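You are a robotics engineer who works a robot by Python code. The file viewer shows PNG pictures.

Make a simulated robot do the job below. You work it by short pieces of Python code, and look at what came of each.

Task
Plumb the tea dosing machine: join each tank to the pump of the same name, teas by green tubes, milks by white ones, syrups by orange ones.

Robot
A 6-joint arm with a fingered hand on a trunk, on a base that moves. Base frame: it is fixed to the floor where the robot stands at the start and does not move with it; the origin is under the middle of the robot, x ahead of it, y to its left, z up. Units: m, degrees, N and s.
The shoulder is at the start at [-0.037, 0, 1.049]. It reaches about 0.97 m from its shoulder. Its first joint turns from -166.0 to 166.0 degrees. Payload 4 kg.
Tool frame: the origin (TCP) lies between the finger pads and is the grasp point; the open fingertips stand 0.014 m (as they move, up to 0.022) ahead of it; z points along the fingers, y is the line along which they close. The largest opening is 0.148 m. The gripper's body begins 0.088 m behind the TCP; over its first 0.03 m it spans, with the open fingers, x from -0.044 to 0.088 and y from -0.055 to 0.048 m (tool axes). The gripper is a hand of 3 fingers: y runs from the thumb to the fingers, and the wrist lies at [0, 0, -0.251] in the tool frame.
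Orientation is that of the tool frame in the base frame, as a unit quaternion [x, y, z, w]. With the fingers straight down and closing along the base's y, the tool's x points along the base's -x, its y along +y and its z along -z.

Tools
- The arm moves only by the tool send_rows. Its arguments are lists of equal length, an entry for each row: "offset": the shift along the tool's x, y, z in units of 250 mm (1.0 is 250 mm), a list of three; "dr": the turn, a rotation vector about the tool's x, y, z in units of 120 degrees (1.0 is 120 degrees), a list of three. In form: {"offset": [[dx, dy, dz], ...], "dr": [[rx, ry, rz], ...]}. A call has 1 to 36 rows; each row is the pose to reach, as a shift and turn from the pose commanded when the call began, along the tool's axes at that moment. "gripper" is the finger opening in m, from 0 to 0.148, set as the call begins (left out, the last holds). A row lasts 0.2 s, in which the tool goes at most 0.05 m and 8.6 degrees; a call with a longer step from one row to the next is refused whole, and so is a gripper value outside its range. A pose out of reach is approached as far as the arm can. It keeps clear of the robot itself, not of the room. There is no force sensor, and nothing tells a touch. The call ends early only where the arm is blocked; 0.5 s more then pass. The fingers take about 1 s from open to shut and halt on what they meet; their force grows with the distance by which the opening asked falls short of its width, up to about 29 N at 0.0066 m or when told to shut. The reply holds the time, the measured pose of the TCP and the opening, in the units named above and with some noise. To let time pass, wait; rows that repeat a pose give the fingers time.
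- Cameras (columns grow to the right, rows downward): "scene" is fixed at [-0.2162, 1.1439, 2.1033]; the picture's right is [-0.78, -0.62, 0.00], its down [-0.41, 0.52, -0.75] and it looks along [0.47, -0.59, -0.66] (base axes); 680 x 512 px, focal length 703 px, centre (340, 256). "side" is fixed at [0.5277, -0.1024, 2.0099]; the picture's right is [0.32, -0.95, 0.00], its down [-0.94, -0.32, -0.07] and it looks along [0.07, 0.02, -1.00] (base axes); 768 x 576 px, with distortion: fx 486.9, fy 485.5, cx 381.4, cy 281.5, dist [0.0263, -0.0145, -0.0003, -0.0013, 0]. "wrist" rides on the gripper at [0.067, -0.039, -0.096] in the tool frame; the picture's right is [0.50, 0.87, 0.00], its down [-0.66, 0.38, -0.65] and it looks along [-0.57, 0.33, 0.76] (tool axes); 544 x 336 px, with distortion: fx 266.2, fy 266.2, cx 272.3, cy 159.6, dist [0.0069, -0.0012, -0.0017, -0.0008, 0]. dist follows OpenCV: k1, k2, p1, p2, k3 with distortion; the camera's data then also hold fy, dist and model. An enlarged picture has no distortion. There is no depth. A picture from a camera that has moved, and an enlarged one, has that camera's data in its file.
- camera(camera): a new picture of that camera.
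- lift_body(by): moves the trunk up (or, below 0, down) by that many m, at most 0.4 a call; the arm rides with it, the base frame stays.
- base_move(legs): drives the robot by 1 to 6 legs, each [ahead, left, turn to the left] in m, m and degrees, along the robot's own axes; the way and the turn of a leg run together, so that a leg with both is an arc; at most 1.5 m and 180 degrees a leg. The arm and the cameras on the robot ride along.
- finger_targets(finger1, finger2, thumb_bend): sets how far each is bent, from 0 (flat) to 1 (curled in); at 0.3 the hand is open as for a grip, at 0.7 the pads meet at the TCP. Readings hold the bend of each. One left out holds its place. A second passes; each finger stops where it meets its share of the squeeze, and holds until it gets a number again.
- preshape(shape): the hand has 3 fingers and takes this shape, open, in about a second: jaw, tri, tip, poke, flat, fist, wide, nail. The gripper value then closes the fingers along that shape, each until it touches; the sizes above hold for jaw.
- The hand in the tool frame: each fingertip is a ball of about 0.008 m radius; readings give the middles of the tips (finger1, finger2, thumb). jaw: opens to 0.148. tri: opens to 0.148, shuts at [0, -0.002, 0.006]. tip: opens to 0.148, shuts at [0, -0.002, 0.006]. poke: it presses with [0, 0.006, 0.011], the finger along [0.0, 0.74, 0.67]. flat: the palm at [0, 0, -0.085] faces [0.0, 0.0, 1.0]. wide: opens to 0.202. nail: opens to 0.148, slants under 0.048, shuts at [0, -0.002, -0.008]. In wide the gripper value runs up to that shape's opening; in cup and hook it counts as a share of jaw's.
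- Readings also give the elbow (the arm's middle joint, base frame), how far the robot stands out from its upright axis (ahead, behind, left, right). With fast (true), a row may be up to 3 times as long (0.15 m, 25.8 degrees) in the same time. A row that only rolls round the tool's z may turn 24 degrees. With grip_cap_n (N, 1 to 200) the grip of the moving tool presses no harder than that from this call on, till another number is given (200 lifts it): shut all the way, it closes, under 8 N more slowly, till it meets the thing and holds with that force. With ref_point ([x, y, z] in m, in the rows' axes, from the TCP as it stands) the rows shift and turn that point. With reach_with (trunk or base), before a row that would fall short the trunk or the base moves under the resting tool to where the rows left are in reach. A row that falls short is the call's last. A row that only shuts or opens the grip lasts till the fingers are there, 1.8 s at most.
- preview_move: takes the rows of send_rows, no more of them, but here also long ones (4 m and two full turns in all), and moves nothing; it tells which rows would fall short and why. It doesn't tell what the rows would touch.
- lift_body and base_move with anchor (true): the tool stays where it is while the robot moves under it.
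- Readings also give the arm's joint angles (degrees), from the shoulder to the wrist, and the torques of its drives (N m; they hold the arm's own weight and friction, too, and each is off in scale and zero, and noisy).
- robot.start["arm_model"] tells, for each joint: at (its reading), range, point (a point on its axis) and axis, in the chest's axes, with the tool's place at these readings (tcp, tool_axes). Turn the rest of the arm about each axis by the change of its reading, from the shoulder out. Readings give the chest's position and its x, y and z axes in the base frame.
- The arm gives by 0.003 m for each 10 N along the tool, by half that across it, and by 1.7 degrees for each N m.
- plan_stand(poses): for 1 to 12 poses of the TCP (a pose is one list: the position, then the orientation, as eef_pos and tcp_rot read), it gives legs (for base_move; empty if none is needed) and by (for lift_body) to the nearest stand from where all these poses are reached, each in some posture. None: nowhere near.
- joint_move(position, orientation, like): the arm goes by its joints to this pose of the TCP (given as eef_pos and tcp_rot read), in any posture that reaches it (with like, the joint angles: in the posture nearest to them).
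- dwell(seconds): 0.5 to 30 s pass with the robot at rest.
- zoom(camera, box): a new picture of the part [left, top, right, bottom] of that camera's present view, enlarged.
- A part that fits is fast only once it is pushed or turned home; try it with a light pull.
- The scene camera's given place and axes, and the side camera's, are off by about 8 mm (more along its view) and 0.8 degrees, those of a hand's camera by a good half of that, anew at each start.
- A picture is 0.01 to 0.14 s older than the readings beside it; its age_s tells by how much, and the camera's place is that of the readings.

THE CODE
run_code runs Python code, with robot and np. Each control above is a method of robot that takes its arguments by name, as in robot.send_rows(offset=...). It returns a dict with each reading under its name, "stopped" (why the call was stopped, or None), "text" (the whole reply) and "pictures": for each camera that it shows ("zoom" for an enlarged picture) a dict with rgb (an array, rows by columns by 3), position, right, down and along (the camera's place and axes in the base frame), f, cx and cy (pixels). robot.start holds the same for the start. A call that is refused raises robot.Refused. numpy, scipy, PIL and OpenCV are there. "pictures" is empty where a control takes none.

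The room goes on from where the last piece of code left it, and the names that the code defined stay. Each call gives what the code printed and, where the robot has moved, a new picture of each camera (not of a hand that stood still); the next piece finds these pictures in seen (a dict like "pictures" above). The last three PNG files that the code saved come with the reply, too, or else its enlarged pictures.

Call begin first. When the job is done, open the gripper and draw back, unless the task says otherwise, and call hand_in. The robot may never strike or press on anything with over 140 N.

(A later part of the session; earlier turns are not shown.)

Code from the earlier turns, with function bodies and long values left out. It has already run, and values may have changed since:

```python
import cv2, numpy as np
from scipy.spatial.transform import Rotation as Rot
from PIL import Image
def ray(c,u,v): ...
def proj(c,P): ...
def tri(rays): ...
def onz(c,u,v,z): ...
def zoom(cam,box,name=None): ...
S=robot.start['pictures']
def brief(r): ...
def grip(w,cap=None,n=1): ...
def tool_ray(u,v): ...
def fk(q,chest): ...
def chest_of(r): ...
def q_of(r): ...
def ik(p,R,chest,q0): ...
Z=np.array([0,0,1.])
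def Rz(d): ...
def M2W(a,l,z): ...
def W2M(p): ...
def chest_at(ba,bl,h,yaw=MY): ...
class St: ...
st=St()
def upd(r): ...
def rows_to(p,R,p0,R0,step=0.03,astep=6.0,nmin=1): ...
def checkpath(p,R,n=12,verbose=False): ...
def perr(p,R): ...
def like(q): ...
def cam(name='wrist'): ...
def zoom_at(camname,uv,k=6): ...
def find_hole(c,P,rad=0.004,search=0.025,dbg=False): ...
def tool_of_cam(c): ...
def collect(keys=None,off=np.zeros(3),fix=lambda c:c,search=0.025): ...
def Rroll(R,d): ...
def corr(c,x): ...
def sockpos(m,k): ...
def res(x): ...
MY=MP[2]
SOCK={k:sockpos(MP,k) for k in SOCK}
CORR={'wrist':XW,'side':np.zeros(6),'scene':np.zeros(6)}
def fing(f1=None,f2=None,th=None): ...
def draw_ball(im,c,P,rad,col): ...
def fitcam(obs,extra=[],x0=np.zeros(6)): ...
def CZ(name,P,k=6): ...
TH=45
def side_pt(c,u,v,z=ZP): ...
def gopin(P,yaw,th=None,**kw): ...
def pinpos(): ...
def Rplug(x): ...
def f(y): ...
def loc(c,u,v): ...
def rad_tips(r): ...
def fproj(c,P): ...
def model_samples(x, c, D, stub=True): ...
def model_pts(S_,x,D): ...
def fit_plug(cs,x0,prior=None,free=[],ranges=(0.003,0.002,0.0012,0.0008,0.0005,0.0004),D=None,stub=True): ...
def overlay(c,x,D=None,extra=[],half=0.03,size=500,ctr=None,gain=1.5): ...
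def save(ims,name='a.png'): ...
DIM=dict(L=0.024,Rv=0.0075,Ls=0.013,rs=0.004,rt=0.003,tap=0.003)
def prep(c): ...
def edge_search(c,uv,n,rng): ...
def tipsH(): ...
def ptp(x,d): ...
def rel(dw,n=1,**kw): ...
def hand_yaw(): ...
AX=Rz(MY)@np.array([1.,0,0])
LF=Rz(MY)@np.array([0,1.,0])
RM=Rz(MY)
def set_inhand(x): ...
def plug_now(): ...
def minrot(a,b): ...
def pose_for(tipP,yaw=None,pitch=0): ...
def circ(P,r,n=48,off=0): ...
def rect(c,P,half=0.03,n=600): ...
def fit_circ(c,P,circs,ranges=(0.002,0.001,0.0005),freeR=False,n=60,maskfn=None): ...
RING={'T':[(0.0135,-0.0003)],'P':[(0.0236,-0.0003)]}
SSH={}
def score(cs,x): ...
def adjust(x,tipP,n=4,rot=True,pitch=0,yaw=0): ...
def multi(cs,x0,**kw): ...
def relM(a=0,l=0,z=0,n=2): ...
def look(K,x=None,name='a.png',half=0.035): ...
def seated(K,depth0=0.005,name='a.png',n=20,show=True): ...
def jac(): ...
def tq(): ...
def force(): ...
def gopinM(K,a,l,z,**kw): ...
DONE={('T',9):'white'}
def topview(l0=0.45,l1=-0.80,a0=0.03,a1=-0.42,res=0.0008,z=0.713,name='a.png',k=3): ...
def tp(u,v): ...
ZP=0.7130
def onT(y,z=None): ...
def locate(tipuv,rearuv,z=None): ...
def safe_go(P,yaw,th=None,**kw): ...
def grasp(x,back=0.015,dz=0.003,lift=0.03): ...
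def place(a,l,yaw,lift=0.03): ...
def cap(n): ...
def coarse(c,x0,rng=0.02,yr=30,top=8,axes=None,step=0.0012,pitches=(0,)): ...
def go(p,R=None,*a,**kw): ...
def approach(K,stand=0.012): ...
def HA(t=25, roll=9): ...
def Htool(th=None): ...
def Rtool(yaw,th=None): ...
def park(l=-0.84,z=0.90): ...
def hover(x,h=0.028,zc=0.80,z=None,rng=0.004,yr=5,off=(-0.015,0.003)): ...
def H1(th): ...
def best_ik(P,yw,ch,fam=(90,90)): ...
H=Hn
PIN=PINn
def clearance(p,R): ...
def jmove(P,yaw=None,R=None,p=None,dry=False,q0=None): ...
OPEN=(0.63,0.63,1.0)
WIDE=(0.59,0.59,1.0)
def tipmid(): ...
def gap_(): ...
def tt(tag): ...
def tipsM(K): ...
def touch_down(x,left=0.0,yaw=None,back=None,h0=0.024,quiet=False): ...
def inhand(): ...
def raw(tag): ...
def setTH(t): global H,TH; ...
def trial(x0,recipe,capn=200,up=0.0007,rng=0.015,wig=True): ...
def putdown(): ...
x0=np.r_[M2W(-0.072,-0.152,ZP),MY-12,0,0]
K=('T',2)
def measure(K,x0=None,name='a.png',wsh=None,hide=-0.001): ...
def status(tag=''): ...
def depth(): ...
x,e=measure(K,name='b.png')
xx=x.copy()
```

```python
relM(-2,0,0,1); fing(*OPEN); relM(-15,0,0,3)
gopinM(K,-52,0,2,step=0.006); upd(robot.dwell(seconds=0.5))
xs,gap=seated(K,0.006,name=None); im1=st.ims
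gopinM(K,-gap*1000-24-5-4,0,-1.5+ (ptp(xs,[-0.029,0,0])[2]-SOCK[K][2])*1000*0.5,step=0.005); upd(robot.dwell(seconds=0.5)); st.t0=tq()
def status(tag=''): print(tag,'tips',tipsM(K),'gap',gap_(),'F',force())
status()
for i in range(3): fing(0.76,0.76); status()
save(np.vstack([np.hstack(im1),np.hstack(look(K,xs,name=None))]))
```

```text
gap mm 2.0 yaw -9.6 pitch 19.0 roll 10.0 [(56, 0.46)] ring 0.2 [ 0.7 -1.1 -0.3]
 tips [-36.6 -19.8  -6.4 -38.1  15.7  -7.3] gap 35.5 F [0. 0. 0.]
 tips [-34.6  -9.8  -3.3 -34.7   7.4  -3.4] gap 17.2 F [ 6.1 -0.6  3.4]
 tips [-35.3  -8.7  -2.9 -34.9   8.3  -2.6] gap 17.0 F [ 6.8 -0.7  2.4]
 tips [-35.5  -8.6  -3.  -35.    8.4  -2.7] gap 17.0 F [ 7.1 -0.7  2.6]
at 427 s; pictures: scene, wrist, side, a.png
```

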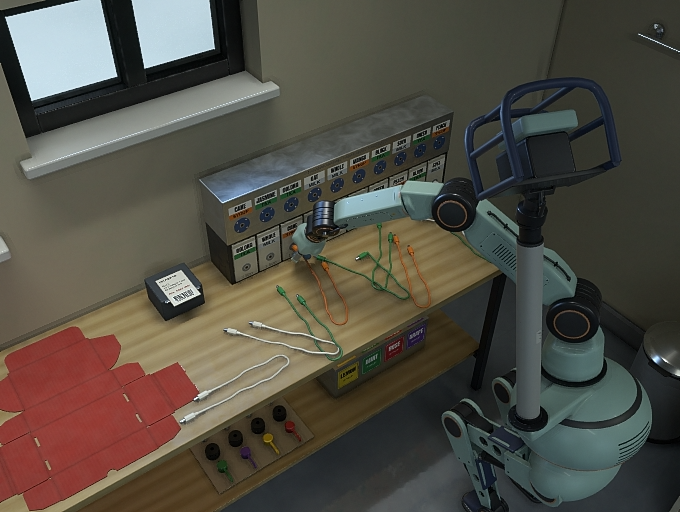

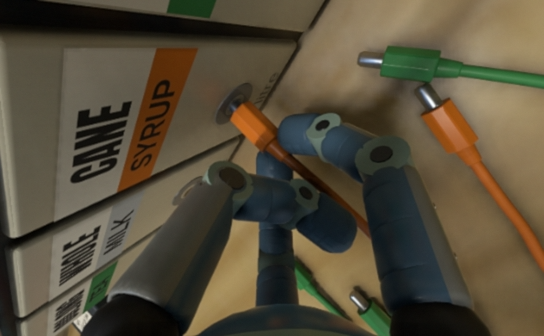

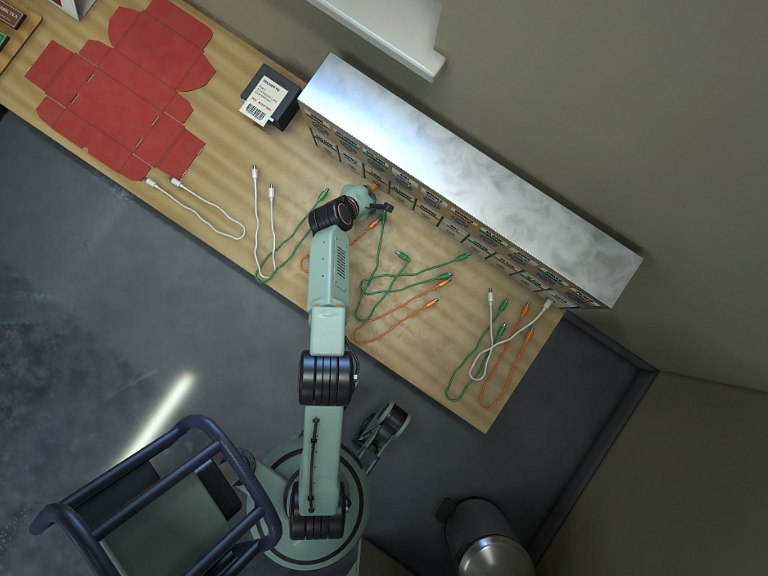

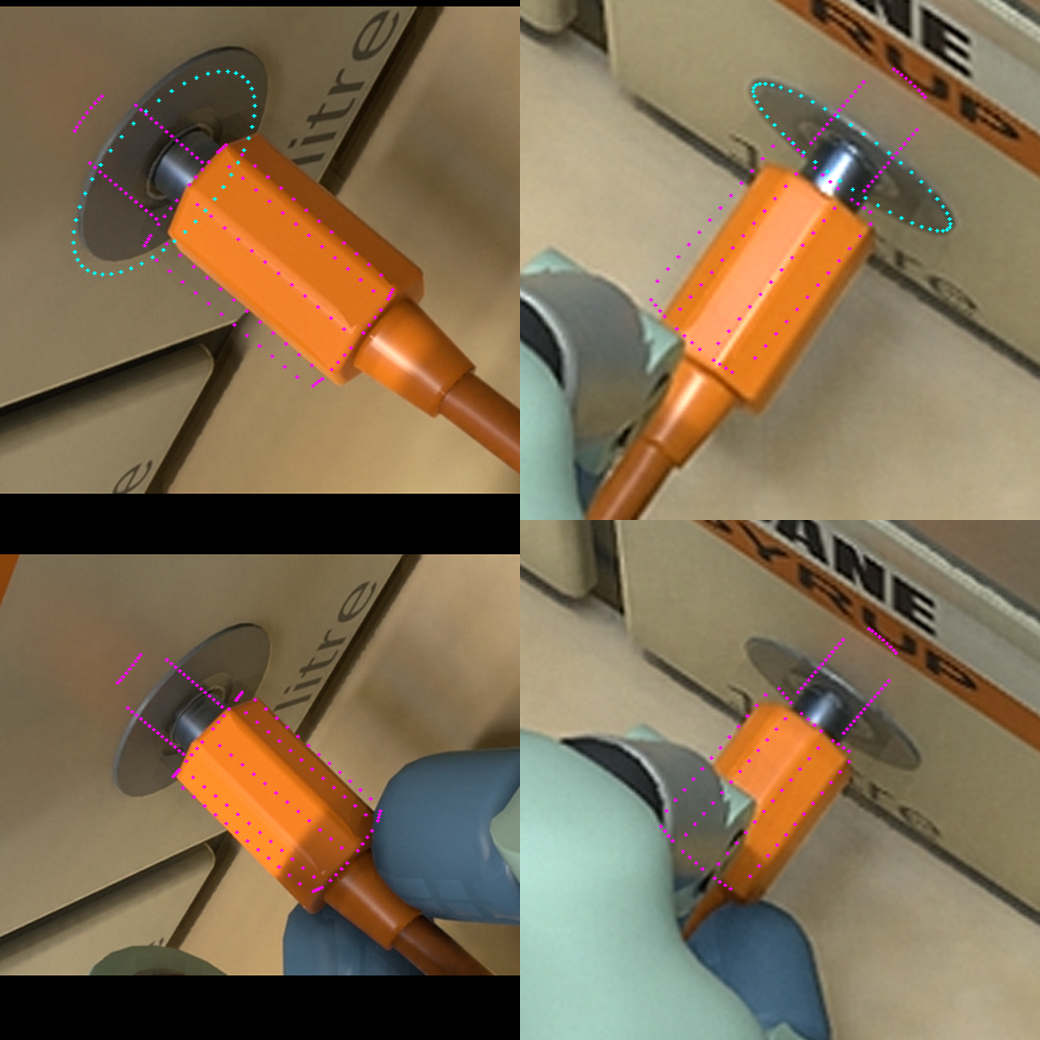

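```python
def ring_shift(cw,K,guess):
    best=None; prep(cw); d=SOCK[K]-cw['position']; d/=np.linalg.norm(d); b1=np.cross(d,AX); b1/=np.linalg.norm(b1); b2=np.cross(d,b1)
    for i in (-1,0,1):
        for j in (-1,0,1):
            P=SOCK[K]-guess+0.0018*(i*b1+j*b2); sh,dr,qc=fit_circ(cw,P,RING[K[0]],ranges=(0.0012,0.0007,0.0005,0.0004))
            if best is None or qc>best[0]: best=(qc,SOCK[K]-(P+sh))
    return best[1],best[0]
def seated(K,depth0=0.005,name='a.png',n=10,side=True):
    ctr=SOCK[K]-0.014*AX
    cw=CZ('wrist',ctr,3.4); w,qc=ring_shift(cw,K,st.wsh); cw['position']=cw['position']+w
    cs=CZ('side',ctr); cs['position']=cs['position']+SSH[K]; prep(cs)
    g=cs['lab']; hand=((g[...,1]>g[...,0]*1.08)&(g[...,2]>g[...,0]*1.0)&(g[...,1]>70)&(g[...,1]<g[...,0]*1.45)).astype(np.uint8)
    cs['mask']|=cv2.dilate(cv2.morphologyEx(hand,cv2.MORPH_OPEN,np.ones((7,7),np.uint8)),np.ones((5,5),np.uint8))
    def pri(y):
        a=Rplug(y)[:,0]; t=((SOCK[K]+0.002*AX-y[:3])@AX)/(a@AX); d=y[:3]+t*a-SOCK[K]; return [d@LF/0.0003,d[2]/0.0003,(y[3]-MY)/4,y[4]/6]
    cs_=[cw,cs] if side else [cw]; best=None
    for dep in np.arange(0.003,0.0136,0.0015):
      for pit in (0,6):
        for ro in (-15,0,15):
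            x=np.r_[0,0,0,MY,pit,ro]; x[:3]=SOCK[K]-Rplug(x)[:,0]*(DIM['Ls']-dep)
            x,D,q_=fit_plug(cs_,x,prior=pri,ranges=(0.0012,0.0007,0.0004),stub=False)
            sc=sum(a*b*b for a,b in q_)
            if best is None or sc>best[0]: best=(sc,x,q_)
    _,x,q_=best; gap=(SOCK[K]-x[:3])@AX
    print(K,'gap mm',round(gap*1000,1),'yaw',round(x[3]-MY,1),'pitch',round(x[4],1),'roll',round(x[5],1),q_,'ring',round(qc,2),(RM.T@w*1000).round(1))
    if qc>0.45: st.wsh=w
    ex=[(circ(SOCK[K],RING[K[0]][0][0],48,-0.0003),(0,255,255))]
    st.ims=[overlay(c,x,extra=ex,ctr=ctr,size=520,half=0.03) for c in (cw,cs)]
    if name: save(st.ims,name)
    return x,gap
def push(K,Fmax=22,steps=12):
    for i in range(steps):
        F=force(); relM(2.5,np.clip(-F[1]*0.2,-1,1),np.clip(-F[2]*0.12,-.6,.6),n=2); status()
        t=tipsM(K)
        if force()[0]>Fmax or gap_()>22.5 or gap_()<13.5 or max(t[0],t[3])>-25: break
    upd(robot.dwell(seconds=0.5)); status()
push(K)
xs,gap=seated(K)
```

```text
tips [-34.7 -10.2  -4.  -34.3   6.8  -3.8] gap 17.0 F [10.7 -1.   2.4]
 tips [-33.   -8.2  -4.2 -32.8   7.7  -3.2] gap 15.9 F [12.9 -0.4  2.9]
 tips [-29.7  -7.5  -3.9 -29.5   8.4  -2.9] gap 15.9 F [10.5  0.2  2.9]
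 tips [-29.9  -8.9  -5.5 -29.8   7.   -4.5] gap 15.9 F [13.5  0.1  2.5]
 tips [-28.2  -8.1  -7.6 -28.4   7.2  -7. ] gap 15.3 F [16.7 -0.   2.6]
 tips [-27.8  -9.   -6.6 -27.5   7.6  -6.2] gap 16.6 F [20.5  0.   1.7]
 tips [-28.1  -9.3  -6.6 -27.8   4.8  -6. ] gap 14.1 F [23.4  0.7  0.5]
 tips [-28.   -9.3  -6.7 -27.8   4.8  -6.1] gap 14.1 F [24.   0.7  0.4]
('T', 2) gap mm 0.0 yaw 0.5 pitch -0.4 roll -6.2 [(33, 1.0), (34, 0.59)] ring 0.65 [ 1.1 -0.8  0.2]
at 433 s; pictures: scene, wrist, side, a.png
```

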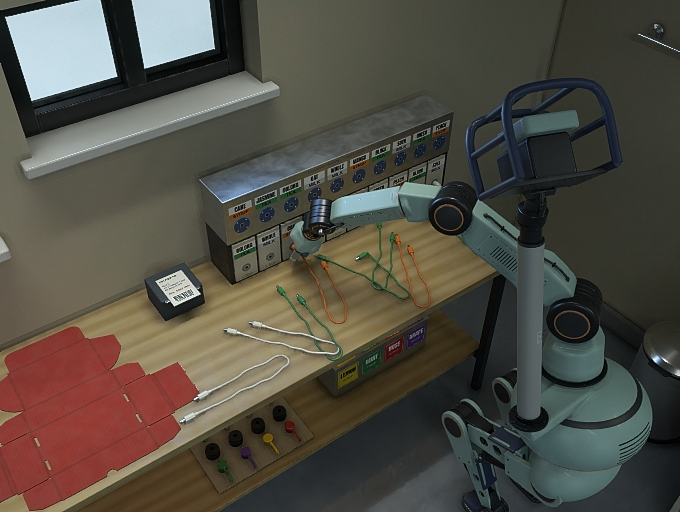

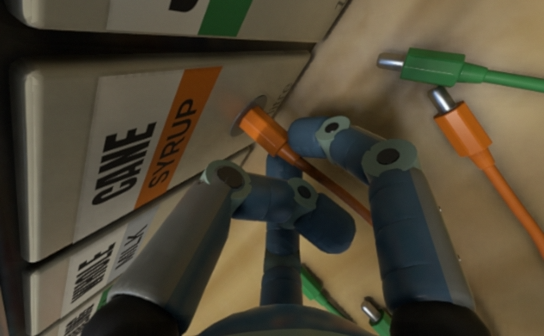

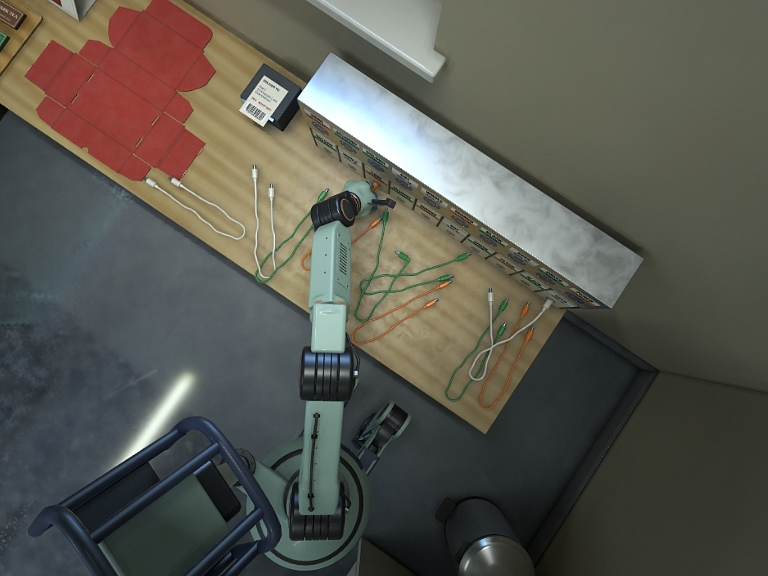

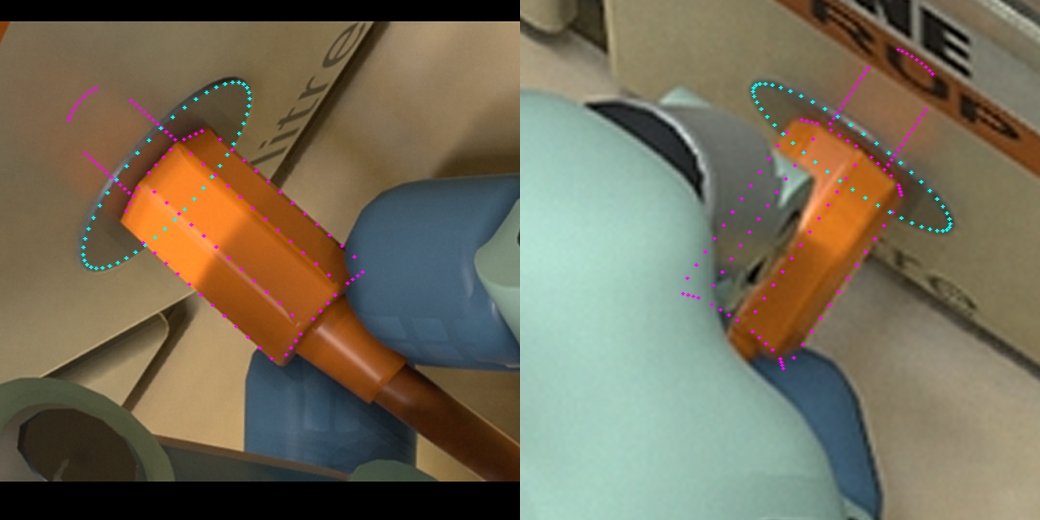

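```python
def release(K,name='a.png'):
    for i in range(8):
        relM(-3,0,0,n=1); F=force()
        if F[0]<-2.5 or tipsM(K)[0]<-35: break
    status('pull'); fing(*WIDE)
    gopinM(K,-50,0,3,step=0.006); upd(robot.dwell(seconds=0.5))
    return seated(K,name=name)
def retreat(): relM(-15,0,50,n=4)
xs,gap=release(K,'b.png'); DONE[K]='orange'; retreat()
gopin(M2W(-0.17,-0.12,0.92),MY); print(st.q)
topview();
```

```text
pull tips [-31.3  -8.   -2.2 -30.6   8.4  -0.6] gap 16.5 F [-5.7  0.1  6.2]
('T', 2) gap mm 0.8 yaw -0.4 pitch -2.2 roll -7.5 [(36, 1.0), (40, 0.7)] ring 0.48 [ 1.2 -0.1  0.6]
[-47.3  18.6  79.  139.2 -54.5  62.8]
at 444 s; pictures: scene, wrist, side, b.png, a.png
```

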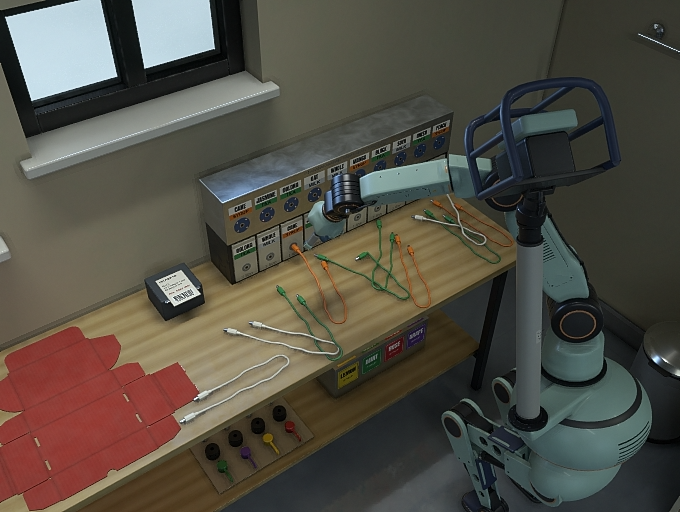

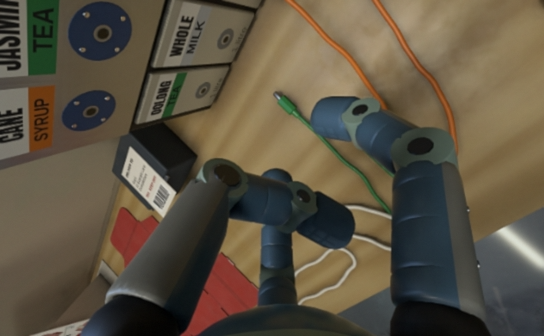

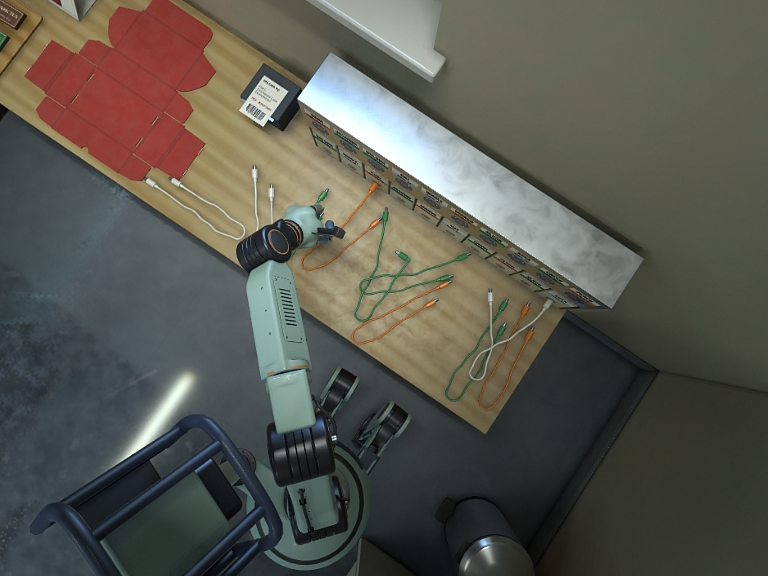

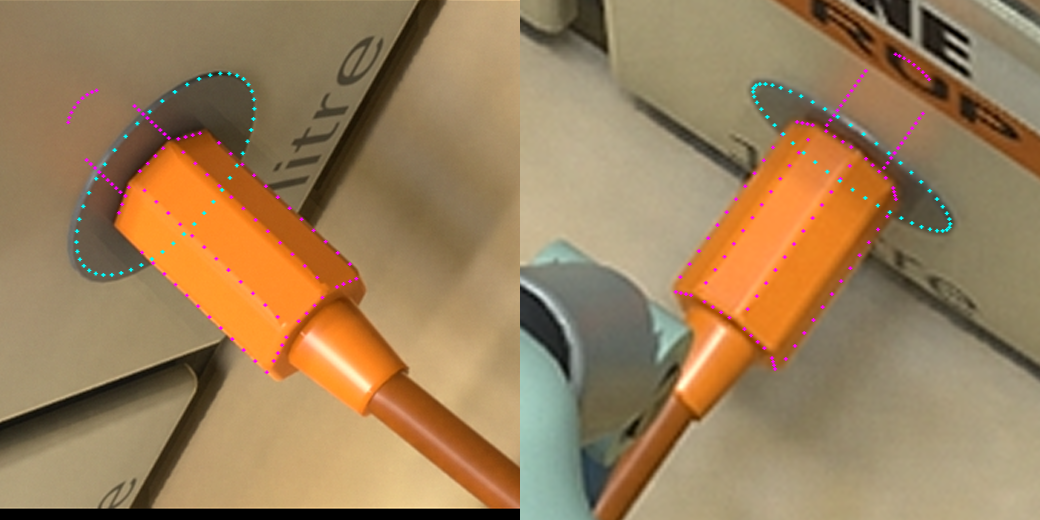

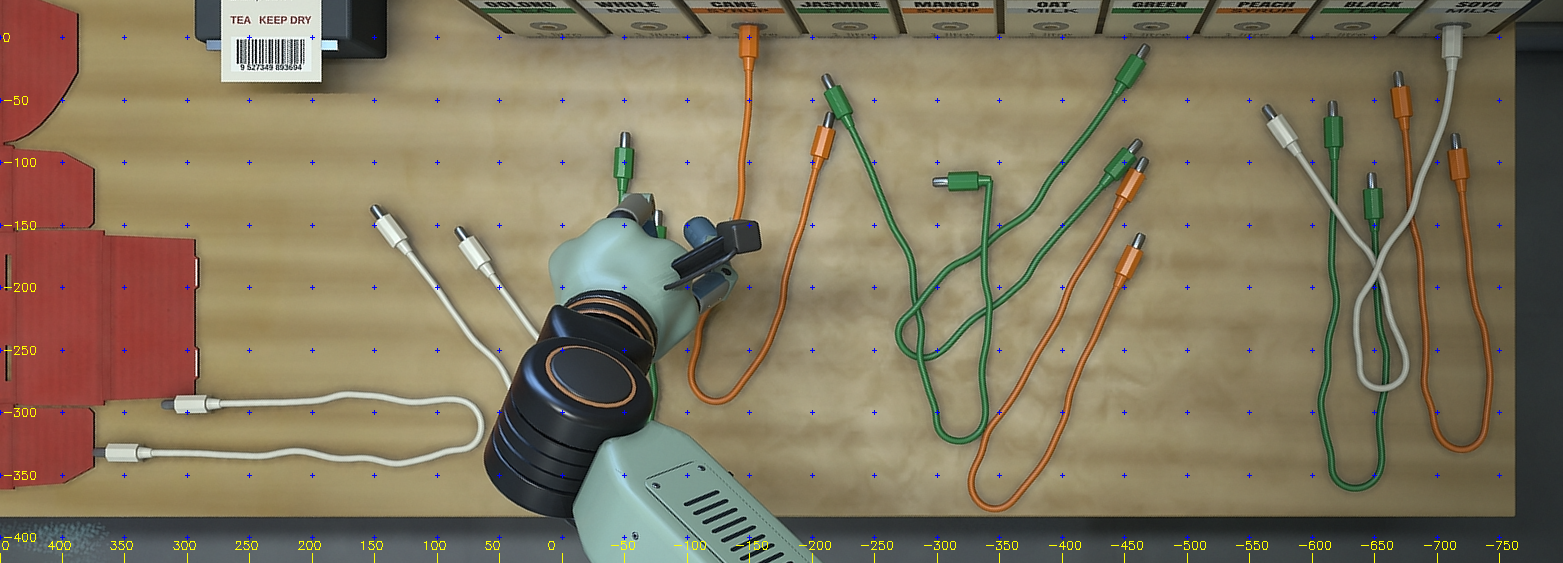

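```python
cS=corr(S['side'],CORR['side']); cC=corr(S['scene'],CORR['scene'])
p,e_=tri([ray(cS,495,574),ray(cC,672,347)]); print('bin lid',W2M(p),e_, W2M(onz(cS,458,572,p[2])))
print('bin foot',W2M(onz(cS,440,512,0.02)),W2M(onz(cS,470,498,0.0)))
Hn=H; PINn=PIN
def table(bl,items,ba=0):
    rb=W2M([*st.r['robot x, y, heading'][:2],0]); ch=(st.ch[0]+LF*(bl-rb[1])+AX*ba,st.ch[1]); print('-- base l',bl)
    for nm,P,yw in items: print(nm,best_ik(P,yw,ch)[:1])
def sk(K): return (str(K),(-0.03,-0.078*K[1],0.754 if K[0]=='T' else 0.905),0)
table(-0.58,[sk(('T',i)) for i in (1,3,4,5,6)]+[sk(('P',i)) for i in (2,3,5,6)]+[('G3',(-.03,-.45,.715),-35),('O2',(-.18,-.45,.715),-27),('G2',(-.055,-.224,.715),27)])
```

```text
bin lid [-0.7509 -1.1218  0.376 ] [0.012352518145665885, 0.012352518145665676] [-0.8217 -1.031   0.376 ]
bin foot [-0.7905 -0.9929  0.02  ] [-0.6829 -1.0685  0.    ]
-- base l -0.58
('T', 1) []
('T', 3) [array([-34.,  42.,  62., 142., -41.,  55.])]
('T', 4) [array([-27.,  35.,  75., 142., -33.,  52.])]
('T', 5) [array([-20.,  30.,  83., 146., -26.,  45.])]
('T', 6) [array([-12.,  26.,  89., 155., -21.,  32.])]
('P', 2) []
('P', 3) [array([-36.,  37.,  47., 150., -59.,  42.])]
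('P', 5) [array([-22.,  21.,  72., 158., -44.,  31.])]
('P', 6) []
G3 [array([-21.,  37.,  77., 132., -44.,  87.])]
O2 [array([-26.,  19., 113., 110., -33., 111.])]
G2 []
at 444 s; pictures: none, as the robot has not moved
```

```python
def chest_at(ba,bl,h):
    x=np.interp(h,[0.901,1.0,1.054,1.154],[-0.0514,-0.066,-0.067,-0.046]); pit=np.interp(h,[0.901,1.054,1.154],[13.66,10.3,5.9])
    return M2W(ba,bl,0)+RM@np.array([x,0,h]),RM@Rot.from_euler('y',pit,degrees=True).as_matrix()
def table(ba,bl,h,items):
    ch=chest_at(ba,bl,h); print('-- base',ba,bl,h)
    for nm,P,yw in items: print(nm,best_ik(P,yw,ch)[:1])
it=[sk(('T',i)) for i in (2,3,4,5,6)]+[sk(('P',i)) for i in (3,5,6)]+[('G3',(-.03,-.45,.715),-35),('O2',(-.18,-.45,.715),-27),('O2b',(-.12,-.455,.715),-27),('G2',(-.055,-.224,.715),27)]
table(-0.69,-0.60,1.03,it); table(-0.67,-0.60,1.10,it)
```

```text
-- base -0.69 -0.6 1.03
('T', 2) [array([-38.,  74.,  24., 146., -50.,  53.])]
('T', 3) [array([-33.,  59.,  55., 139., -35.,  61.])]
('T', 4) [array([-27.,  52.,  69., 134., -26.,  64.])]
('T', 5) [array([-20.,  47.,  79., 130., -18.,  63.])]
('T', 6) [array([-13.,  44.,  85., 131., -12.,  58.])]
('P', 3) [array([-34.,  47.,  52., 148., -47.,  50.])]
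('P', 5) [array([-21.,  34.,  77., 151., -31.,  42.])]
('P', 6) [array([-14.,  30.,  83., 157., -26.,  31.])]
G3 [array([-21.,  55.,  69., 126., -38.,  96.])]
O2 [array([-26.,  40., 108.,  90., -30., 135.])]
O2b [array([-22.,  44.,  96., 101., -29., 119.])]
G2 [array([-29.,  57.,  67., 159., -15.,  20.])]
-- base -0.67 -0.6 1.1
('T', 2) [array([-39.,  75.,  38., 140., -40.,  65.])]
('T', 3) [array([-34.,  65.,  61., 129., -28.,  74.])]
('T', 4) [array([-28.,  58.,  74., 117., -20.,  84.])]
('T', 5) [array([-21.,  54.,  84., 101., -14.,  95.])]
('T', 6) [array([-14.,  52.,  90.,  79.,  -9., 112.])]
('P', 3) [array([-35.,  50.,  65., 141., -37.,  61.])]
('P', 5) [array([-22.,  38.,  87., 138., -21.,  57.])]
('P', 6) [array([-14.,  35.,  93., 142., -15.,  48.])]
G3 [array([-21.,  62.,  73., 116., -34., 109.])]
O2 [array([-27.,  50., 109.,  75., -31., 155.])]
O2b [array([-23.,  53.,  98.,  85., -28., 139.])]
G2 [array([-30.,  64.,  70., 137.,  -7.,  43.])]
at 444 s; pictures: none, as the robot has not moved
```

```python
def basepos(): return W2M([*st.r['robot x, y, heading'][:2],0])[:2],st.r['robot x, y, heading'][2]-MY
def move_base(ba,bl):
    (a,l),h=basepos(); d=Rz(-h)@np.array([ba-a,bl-l,0])
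    upd(robot.base_move(legs=[[float(d[0]),float(d[1]),0.0]])); print('base',basepos(),'hand',W2M(pinpos()))
move_base(-0.69,-0.60); upd(robot.lift_body(by=0.12)); print(st.ch[0],W2M(pinpos()),st.q)
def pick(x0,rng=0.006,yr=10,lift=0.02,hv=True,**kw):
    x=hover(x0,rng=rng,yr=yr,off=(-0.022,0)) if hv else x0
    if hv and not st.ok: save(st.ims); print('NOT FOUND'); return x
    touch_down(x,quiet=True,**kw)
    if not st.ok: print('BLOCKED'); st.ims=st.ims[:2]+[overlay(CZ('wrist',x[:3],2.5),x,size=400,half=0.04)]; save(st.ims); return x
    rel([0,0,0.0007],1); fing(0.72,0.72); tt('shut')
    rel([0,0,lift],5); upd(robot.dwell(seconds=0.5)); tt('lifted')
    return inhand()
x0=locate((1146,46),(1122,82)); x=pick(x0)
```

```text
base (array([-0.6904, -0.5978]), np.float64(-0.2639732630235496)) hand [-0.1676 -0.2287  0.9193]
[-0.0017 -0.2039  1.0252] [-0.1683 -0.2295  1.0384] [-44.7  22.5  76.2 142.7 -53.2  59.5]
side [-0.017  -0.4603  0.713 ] [-32.8  -0.9  10.3] [(69, 0.81, 0.73)]
wrist [-0.0171 -0.4597  0.7134] [-32.5  -0.6   6.5] [(71, 0.8, 0.71)] d [-0.4  0.5  0.2] q [-22.3  49.2  75.1 125.1 -38.1  96.3]
  down 3 [0.3 0.1 2.6] [ -1.5 -18.   -1.3  -1.3  17.9  -0.9] [ 1.1 -0.2 -2.8]
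shut [  3.5 -13.5  -0.4   3.4  13.9  -0.2] gap 27.4 [0.66, 0.66, 1.0]
lifted [  3.5 -13.5  -0.4   3.4  13.9  -0.2] gap 27.4 [0.66, 0.65, 1.0]
in hand: yaw -0.8 pitch 0.0 roll 4.9 tips in plug [-15.1   0.7   0.5] gap 27.4 [(73, 0.95, 0.8)]
at 462 s; pictures: scene, wrist, side, a.png
```

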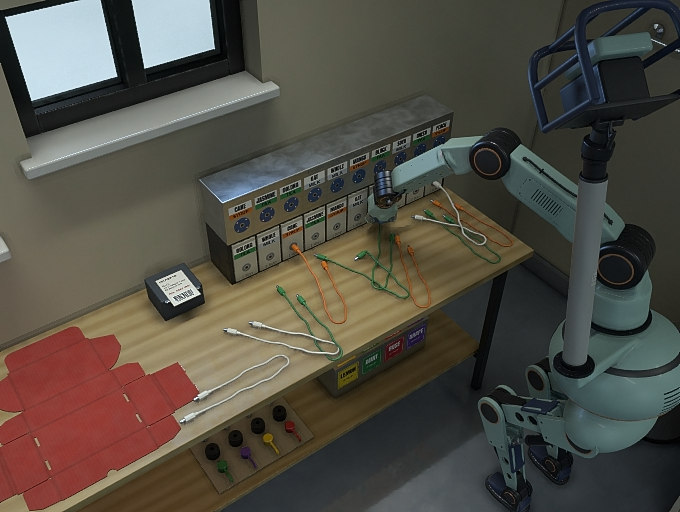

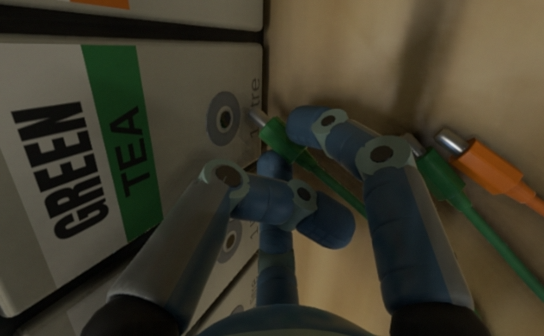

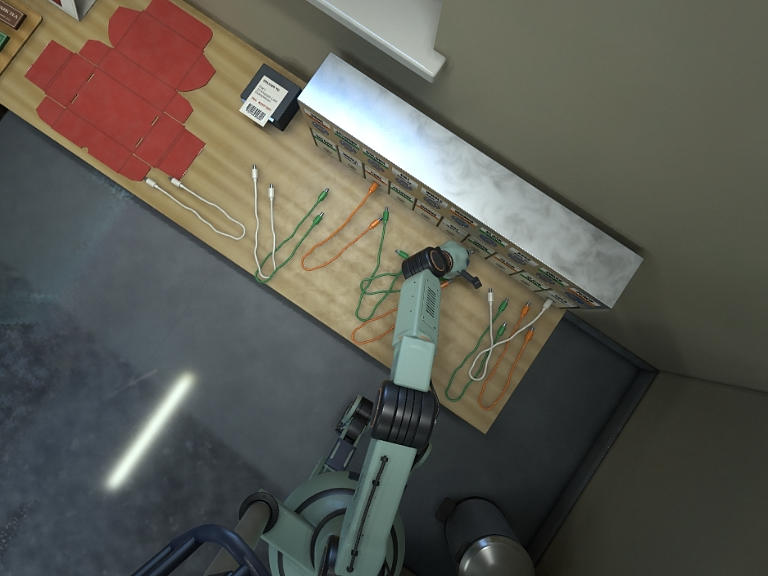

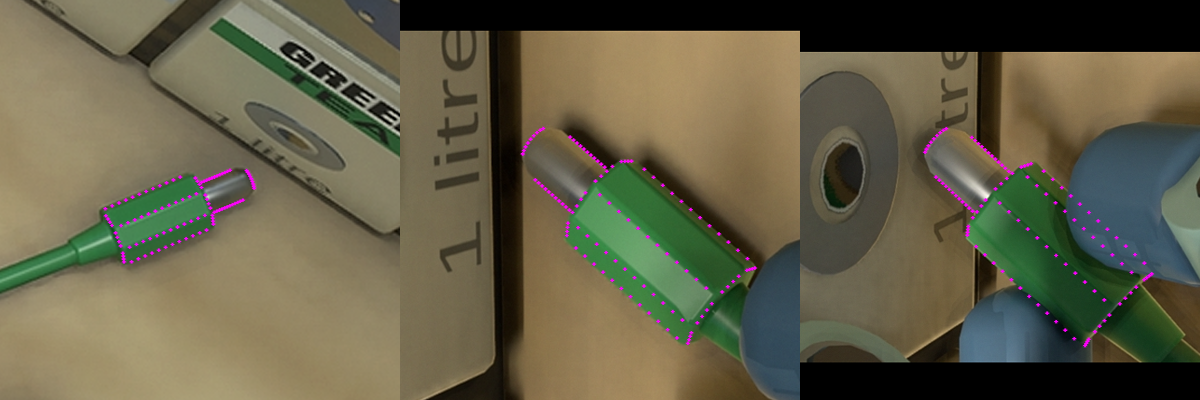

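```python
def approach(K,stand=0.012,first=0.04):
    st.wsh=np.zeros(3)
    go(*pose_for(SOCK[K]-first*AX),step=0.015,astep=4)
    go(*pose_for(SOCK[K]-stand*AX),step=0.008); upd(robot.dwell(seconds=0.5)); tt('at socket'); print(st.q)
    return measure(K)
def align(K,x,e):
    for i in range(3):
        if st.qm[0][2]<0.42 or gap_()<22: print('POOR FIT'); st.ok=False; return x,e
        big=abs(x[3]-MY)>6 or abs(x[4])>6
        adjust(x,SOCK[K]-(0.009 if big else 0.0055)*AX,rot=(abs(x[3]-MY)>1.5 or abs(x[4])>2)); x,e=measure(K)
        if np.hypot(e[1],e[2])<0.0013 and abs(x[3]-MY)<3 and abs(x[4])<3.5 and st.qm[0][2]>0.42: st.ok=True; return x,e
    st.ok=False; return x,e
def stage1(K,x,e,dmax=11):
    xx=x.copy(); xx[:3]-=st.wsh; set_inhand(xx); st.t0=tq()
    relM(max(0,-e[0]*1000-2.5),-e[1]*1000,-e[2]*1000); log=[]
    for i in range(9):
        F=force(); k=1 if depth()>3 else 0
        relM(2.5,k*np.clip(-F[1]*0.15,-.7,.7),0,n=2); log.append((round(depth(),1),float(force()[0])))
        if force()[0]>8.5 or gap_()<22 or depth()>dmax: break
    print('stage1',log); tt('   ')
    return look(K,name=None)
K=('T',6); rel(-0.015*AX+0.01*Z,3)
x,e=approach(K,first=0.025); x,e=align(K,x,e)
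if st.ok: save(stage1(K,x,e),'b.png')
```

```text
at socket [  2.  -13.1  -0.6   3.4  13.9  -0.2] gap 27.0 [0.65, 0.65, 1.0]
[-13.3  41.7  88.5 128.3 -10.7  59.9]
tip-socket mm [-13.48  -0.79   0.15] yaw -5.7 pitch 5.9 roll 15.3 [(68, 0.82, 0.7), (39, 0.44, 0.43)] hole True 0.99 wsh [ 0.4 -0.8 -0.3] wrist only [-13.   -0.2  -0.8] [-6.3  7.2] 0.78
tip-socket mm [-6.89  1.09 -0.91] yaw -1.0 pitch 0.7 roll 15.7 [(67, 0.79, 0.68), (20, 0.85, 0.57)] hole False 0.98 wsh [-0.3 -0.6 -0.4] wrist only [-6.8 -0.   1.2] [-1.8  3.4] 0.8
tip-socket mm [-5.69 -1.02  0.51] yaw -1.4 pitch 2.2 roll 15.3 [(70, 0.71, 0.68), (19, 0.79, 0.6)] hole True 0.96 wsh [-0.9  0.3 -0.1] wrist only [-5.7 -2.1  2.5] [-1.9  4.2] 0.81
stage1 [(-0.9, 0.4), (2.1, 0.5), (4.2, 0.8), (5.0, 1.4), (9.7, 2.3), (11.1, 2.3)]
    [  0.7 -10.9  -0.4   2.   11.6  -1.1] gap 22.5 [0.66, 0.66, 1.0]
at 477 s; pictures: scene, wrist, side, a.png, b.png
```

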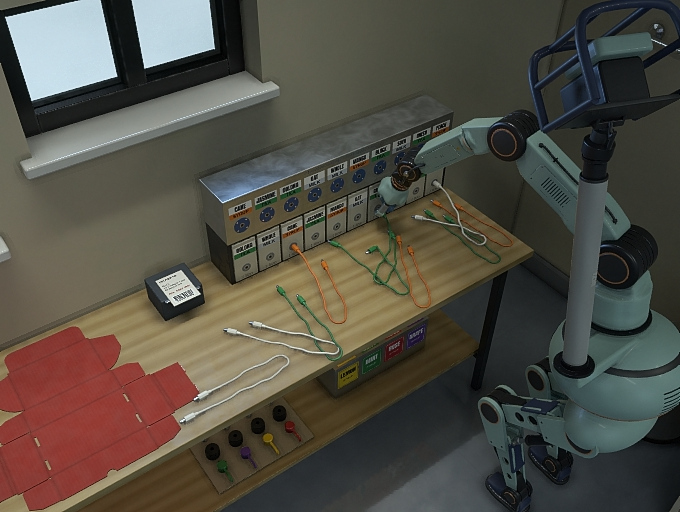

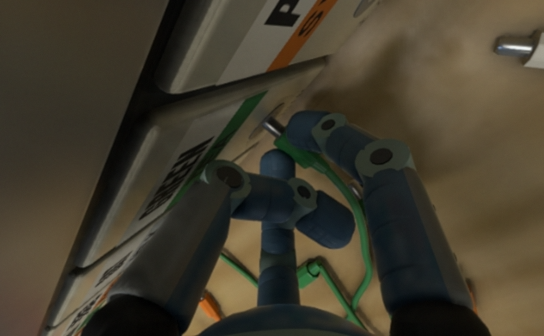

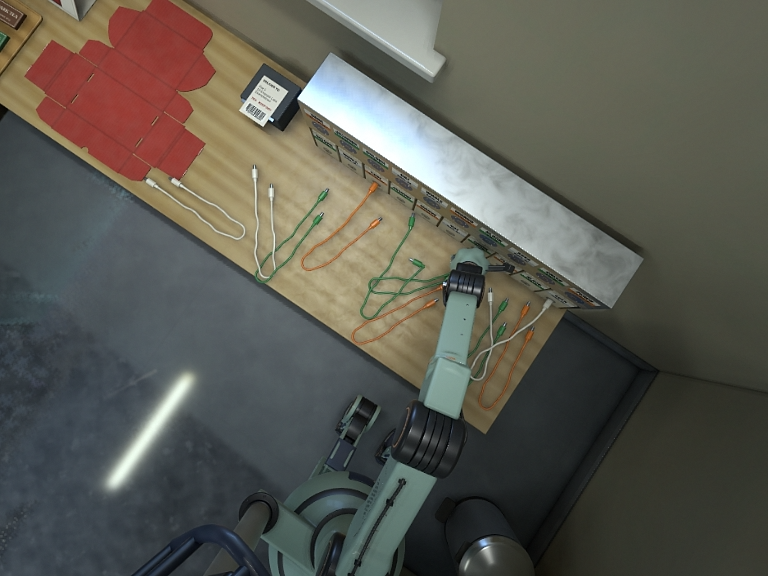

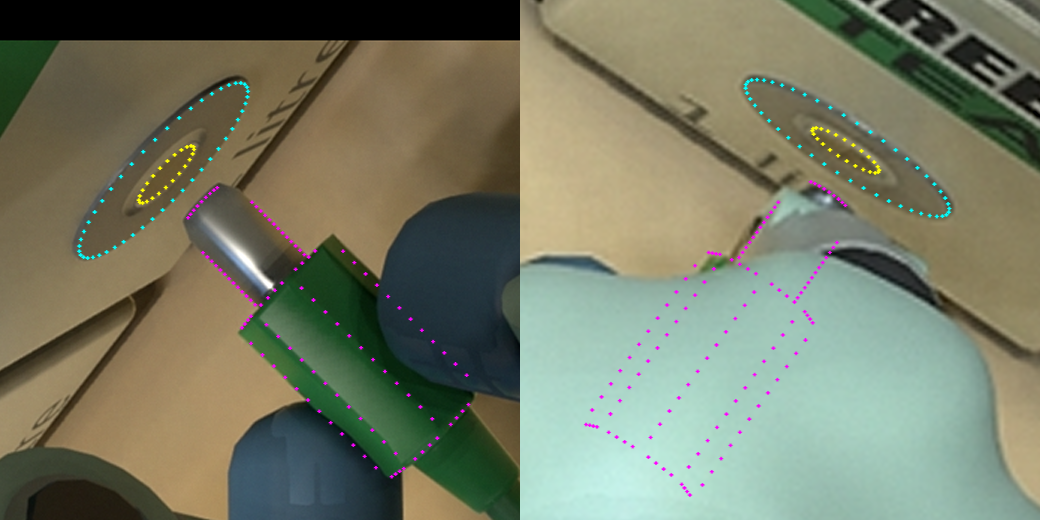

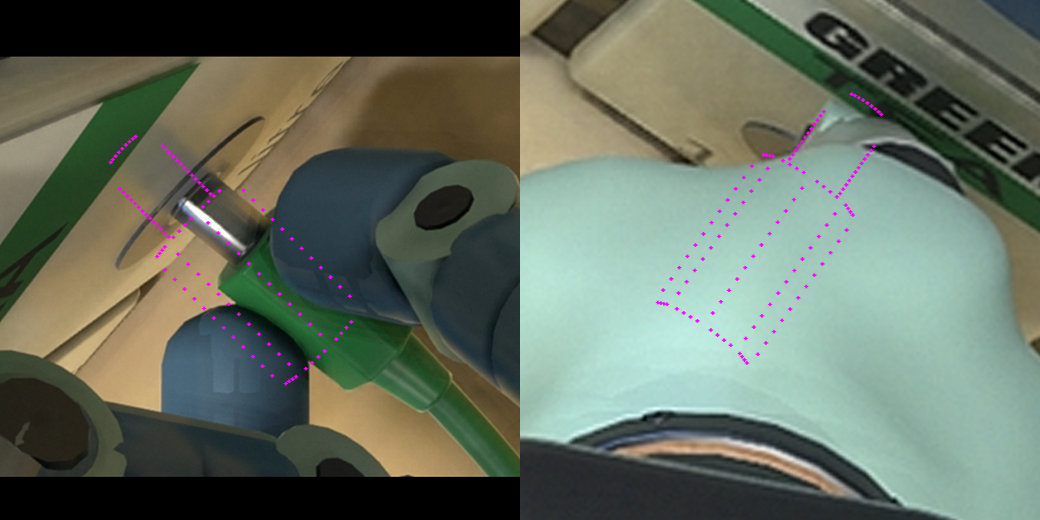

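```python
print(clearance(st.p,st.R))
relM(-25,0,0,5); tt('back'); relM(0,0,-34,5); tt('down'); fing(*OPEN); relM(0,0,25,3)
gopin(M2W(-0.085,-0.465,0.745),MY-15)
x0=np.r_[M2W(-0.04,-0.468,ZP),MY-15,0,0]
x=pick(x0,rng=0.02,yr=25,lift=0.010)
if st.ok:
    for i in range(3):
        fing(0.76,0.76); tt('again')
    upd(robot.dwell(seconds=1)); tt('wait')
    x=inhand()
```

```text
-0.0021444066791168476
back [ 3.8 -7.4  3.1  3.4  7.1  2.3] gap 14.5 [0.7, 0.7, 1.0]
down [ 4.  -5.2  2.7  3.7  7.5  2. ] gap 12.7 [0.7, 0.69, 1.0]
wrist [-0.0259 -0.4785  0.7128] [-38.2  -0.8  31.5] [(81, 0.37, 0.36)] d [16.3 -6.5 -0.2] q [-18.4  42.   91.3 109.1 -21.3  96.4]
Traceback (most recent call last):
  File "code71", line 6, in <module>
    x=pick(x0,rng=0.02,yr=25,lift=0.010)
  File "code69", line 9, in pick
    if hv and not st.ok: save(st.ims); print('NOT FOUND'); return x
                         ~~~~^^^^^^^^
  File "code19", line 95, in save
    def save(ims,name='a.png'): Image.fromarray(np.hstack(ims) if isinstance(ims,list) else ims).save(name)
                                                ~~~~~~~~~^^^^^
ValueError: all the input array dimensions except for the concatenation axis must match exactly, but along dimension 0, the array at index 0 has size 520 and the array at index 1 has size 400
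at 488 s; pictures: scene, wrist, side, 874_zoom.png
```

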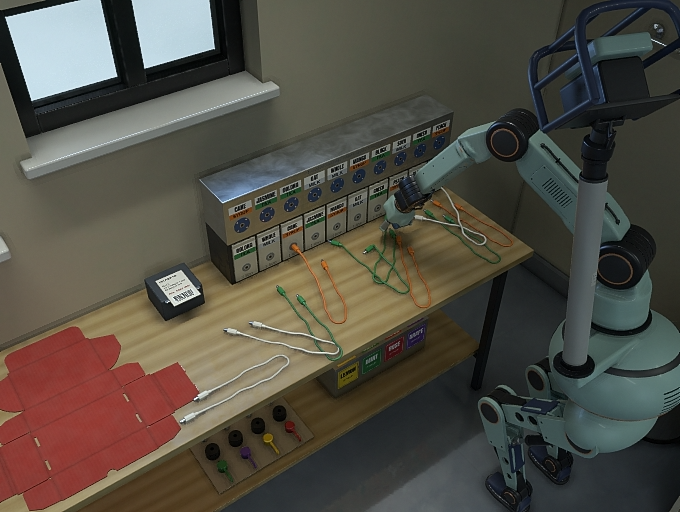

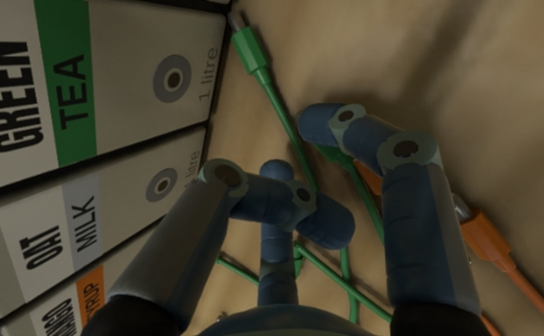

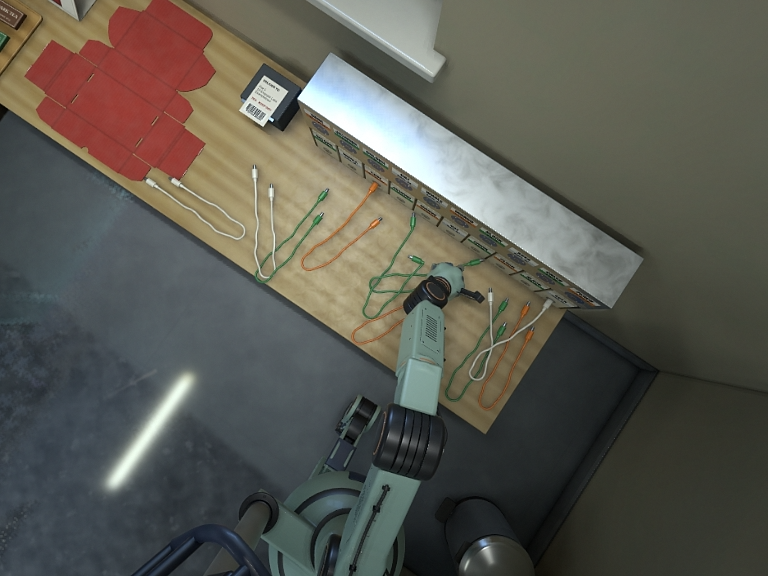

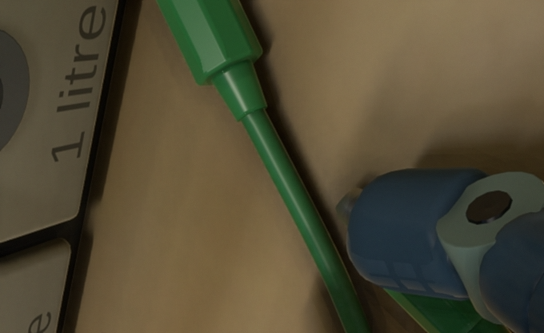

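```python
def save(ims,name='a.png'):
    if isinstance(ims,list):
        h=max(i.shape[0] for i in ims); ims=np.hstack([np.pad(i,((0,h-i.shape[0]),(0,0),(0,0))) for i in ims])
    Image.fromarray(ims).save(name)
gopin(M2W(-0.12,-0.40,0.86),MY-5); gopin(M2W(-0.15,-0.16,0.93),MY-5)
topview(-0.17,-0.76,0.03,-0.40,res=0.0004,k=4.5);
zoom('scene',[345,225,425,305],'b.png');
```

```text
at 491 s; pictures: scene, wrist, side, a.png, b.png
```

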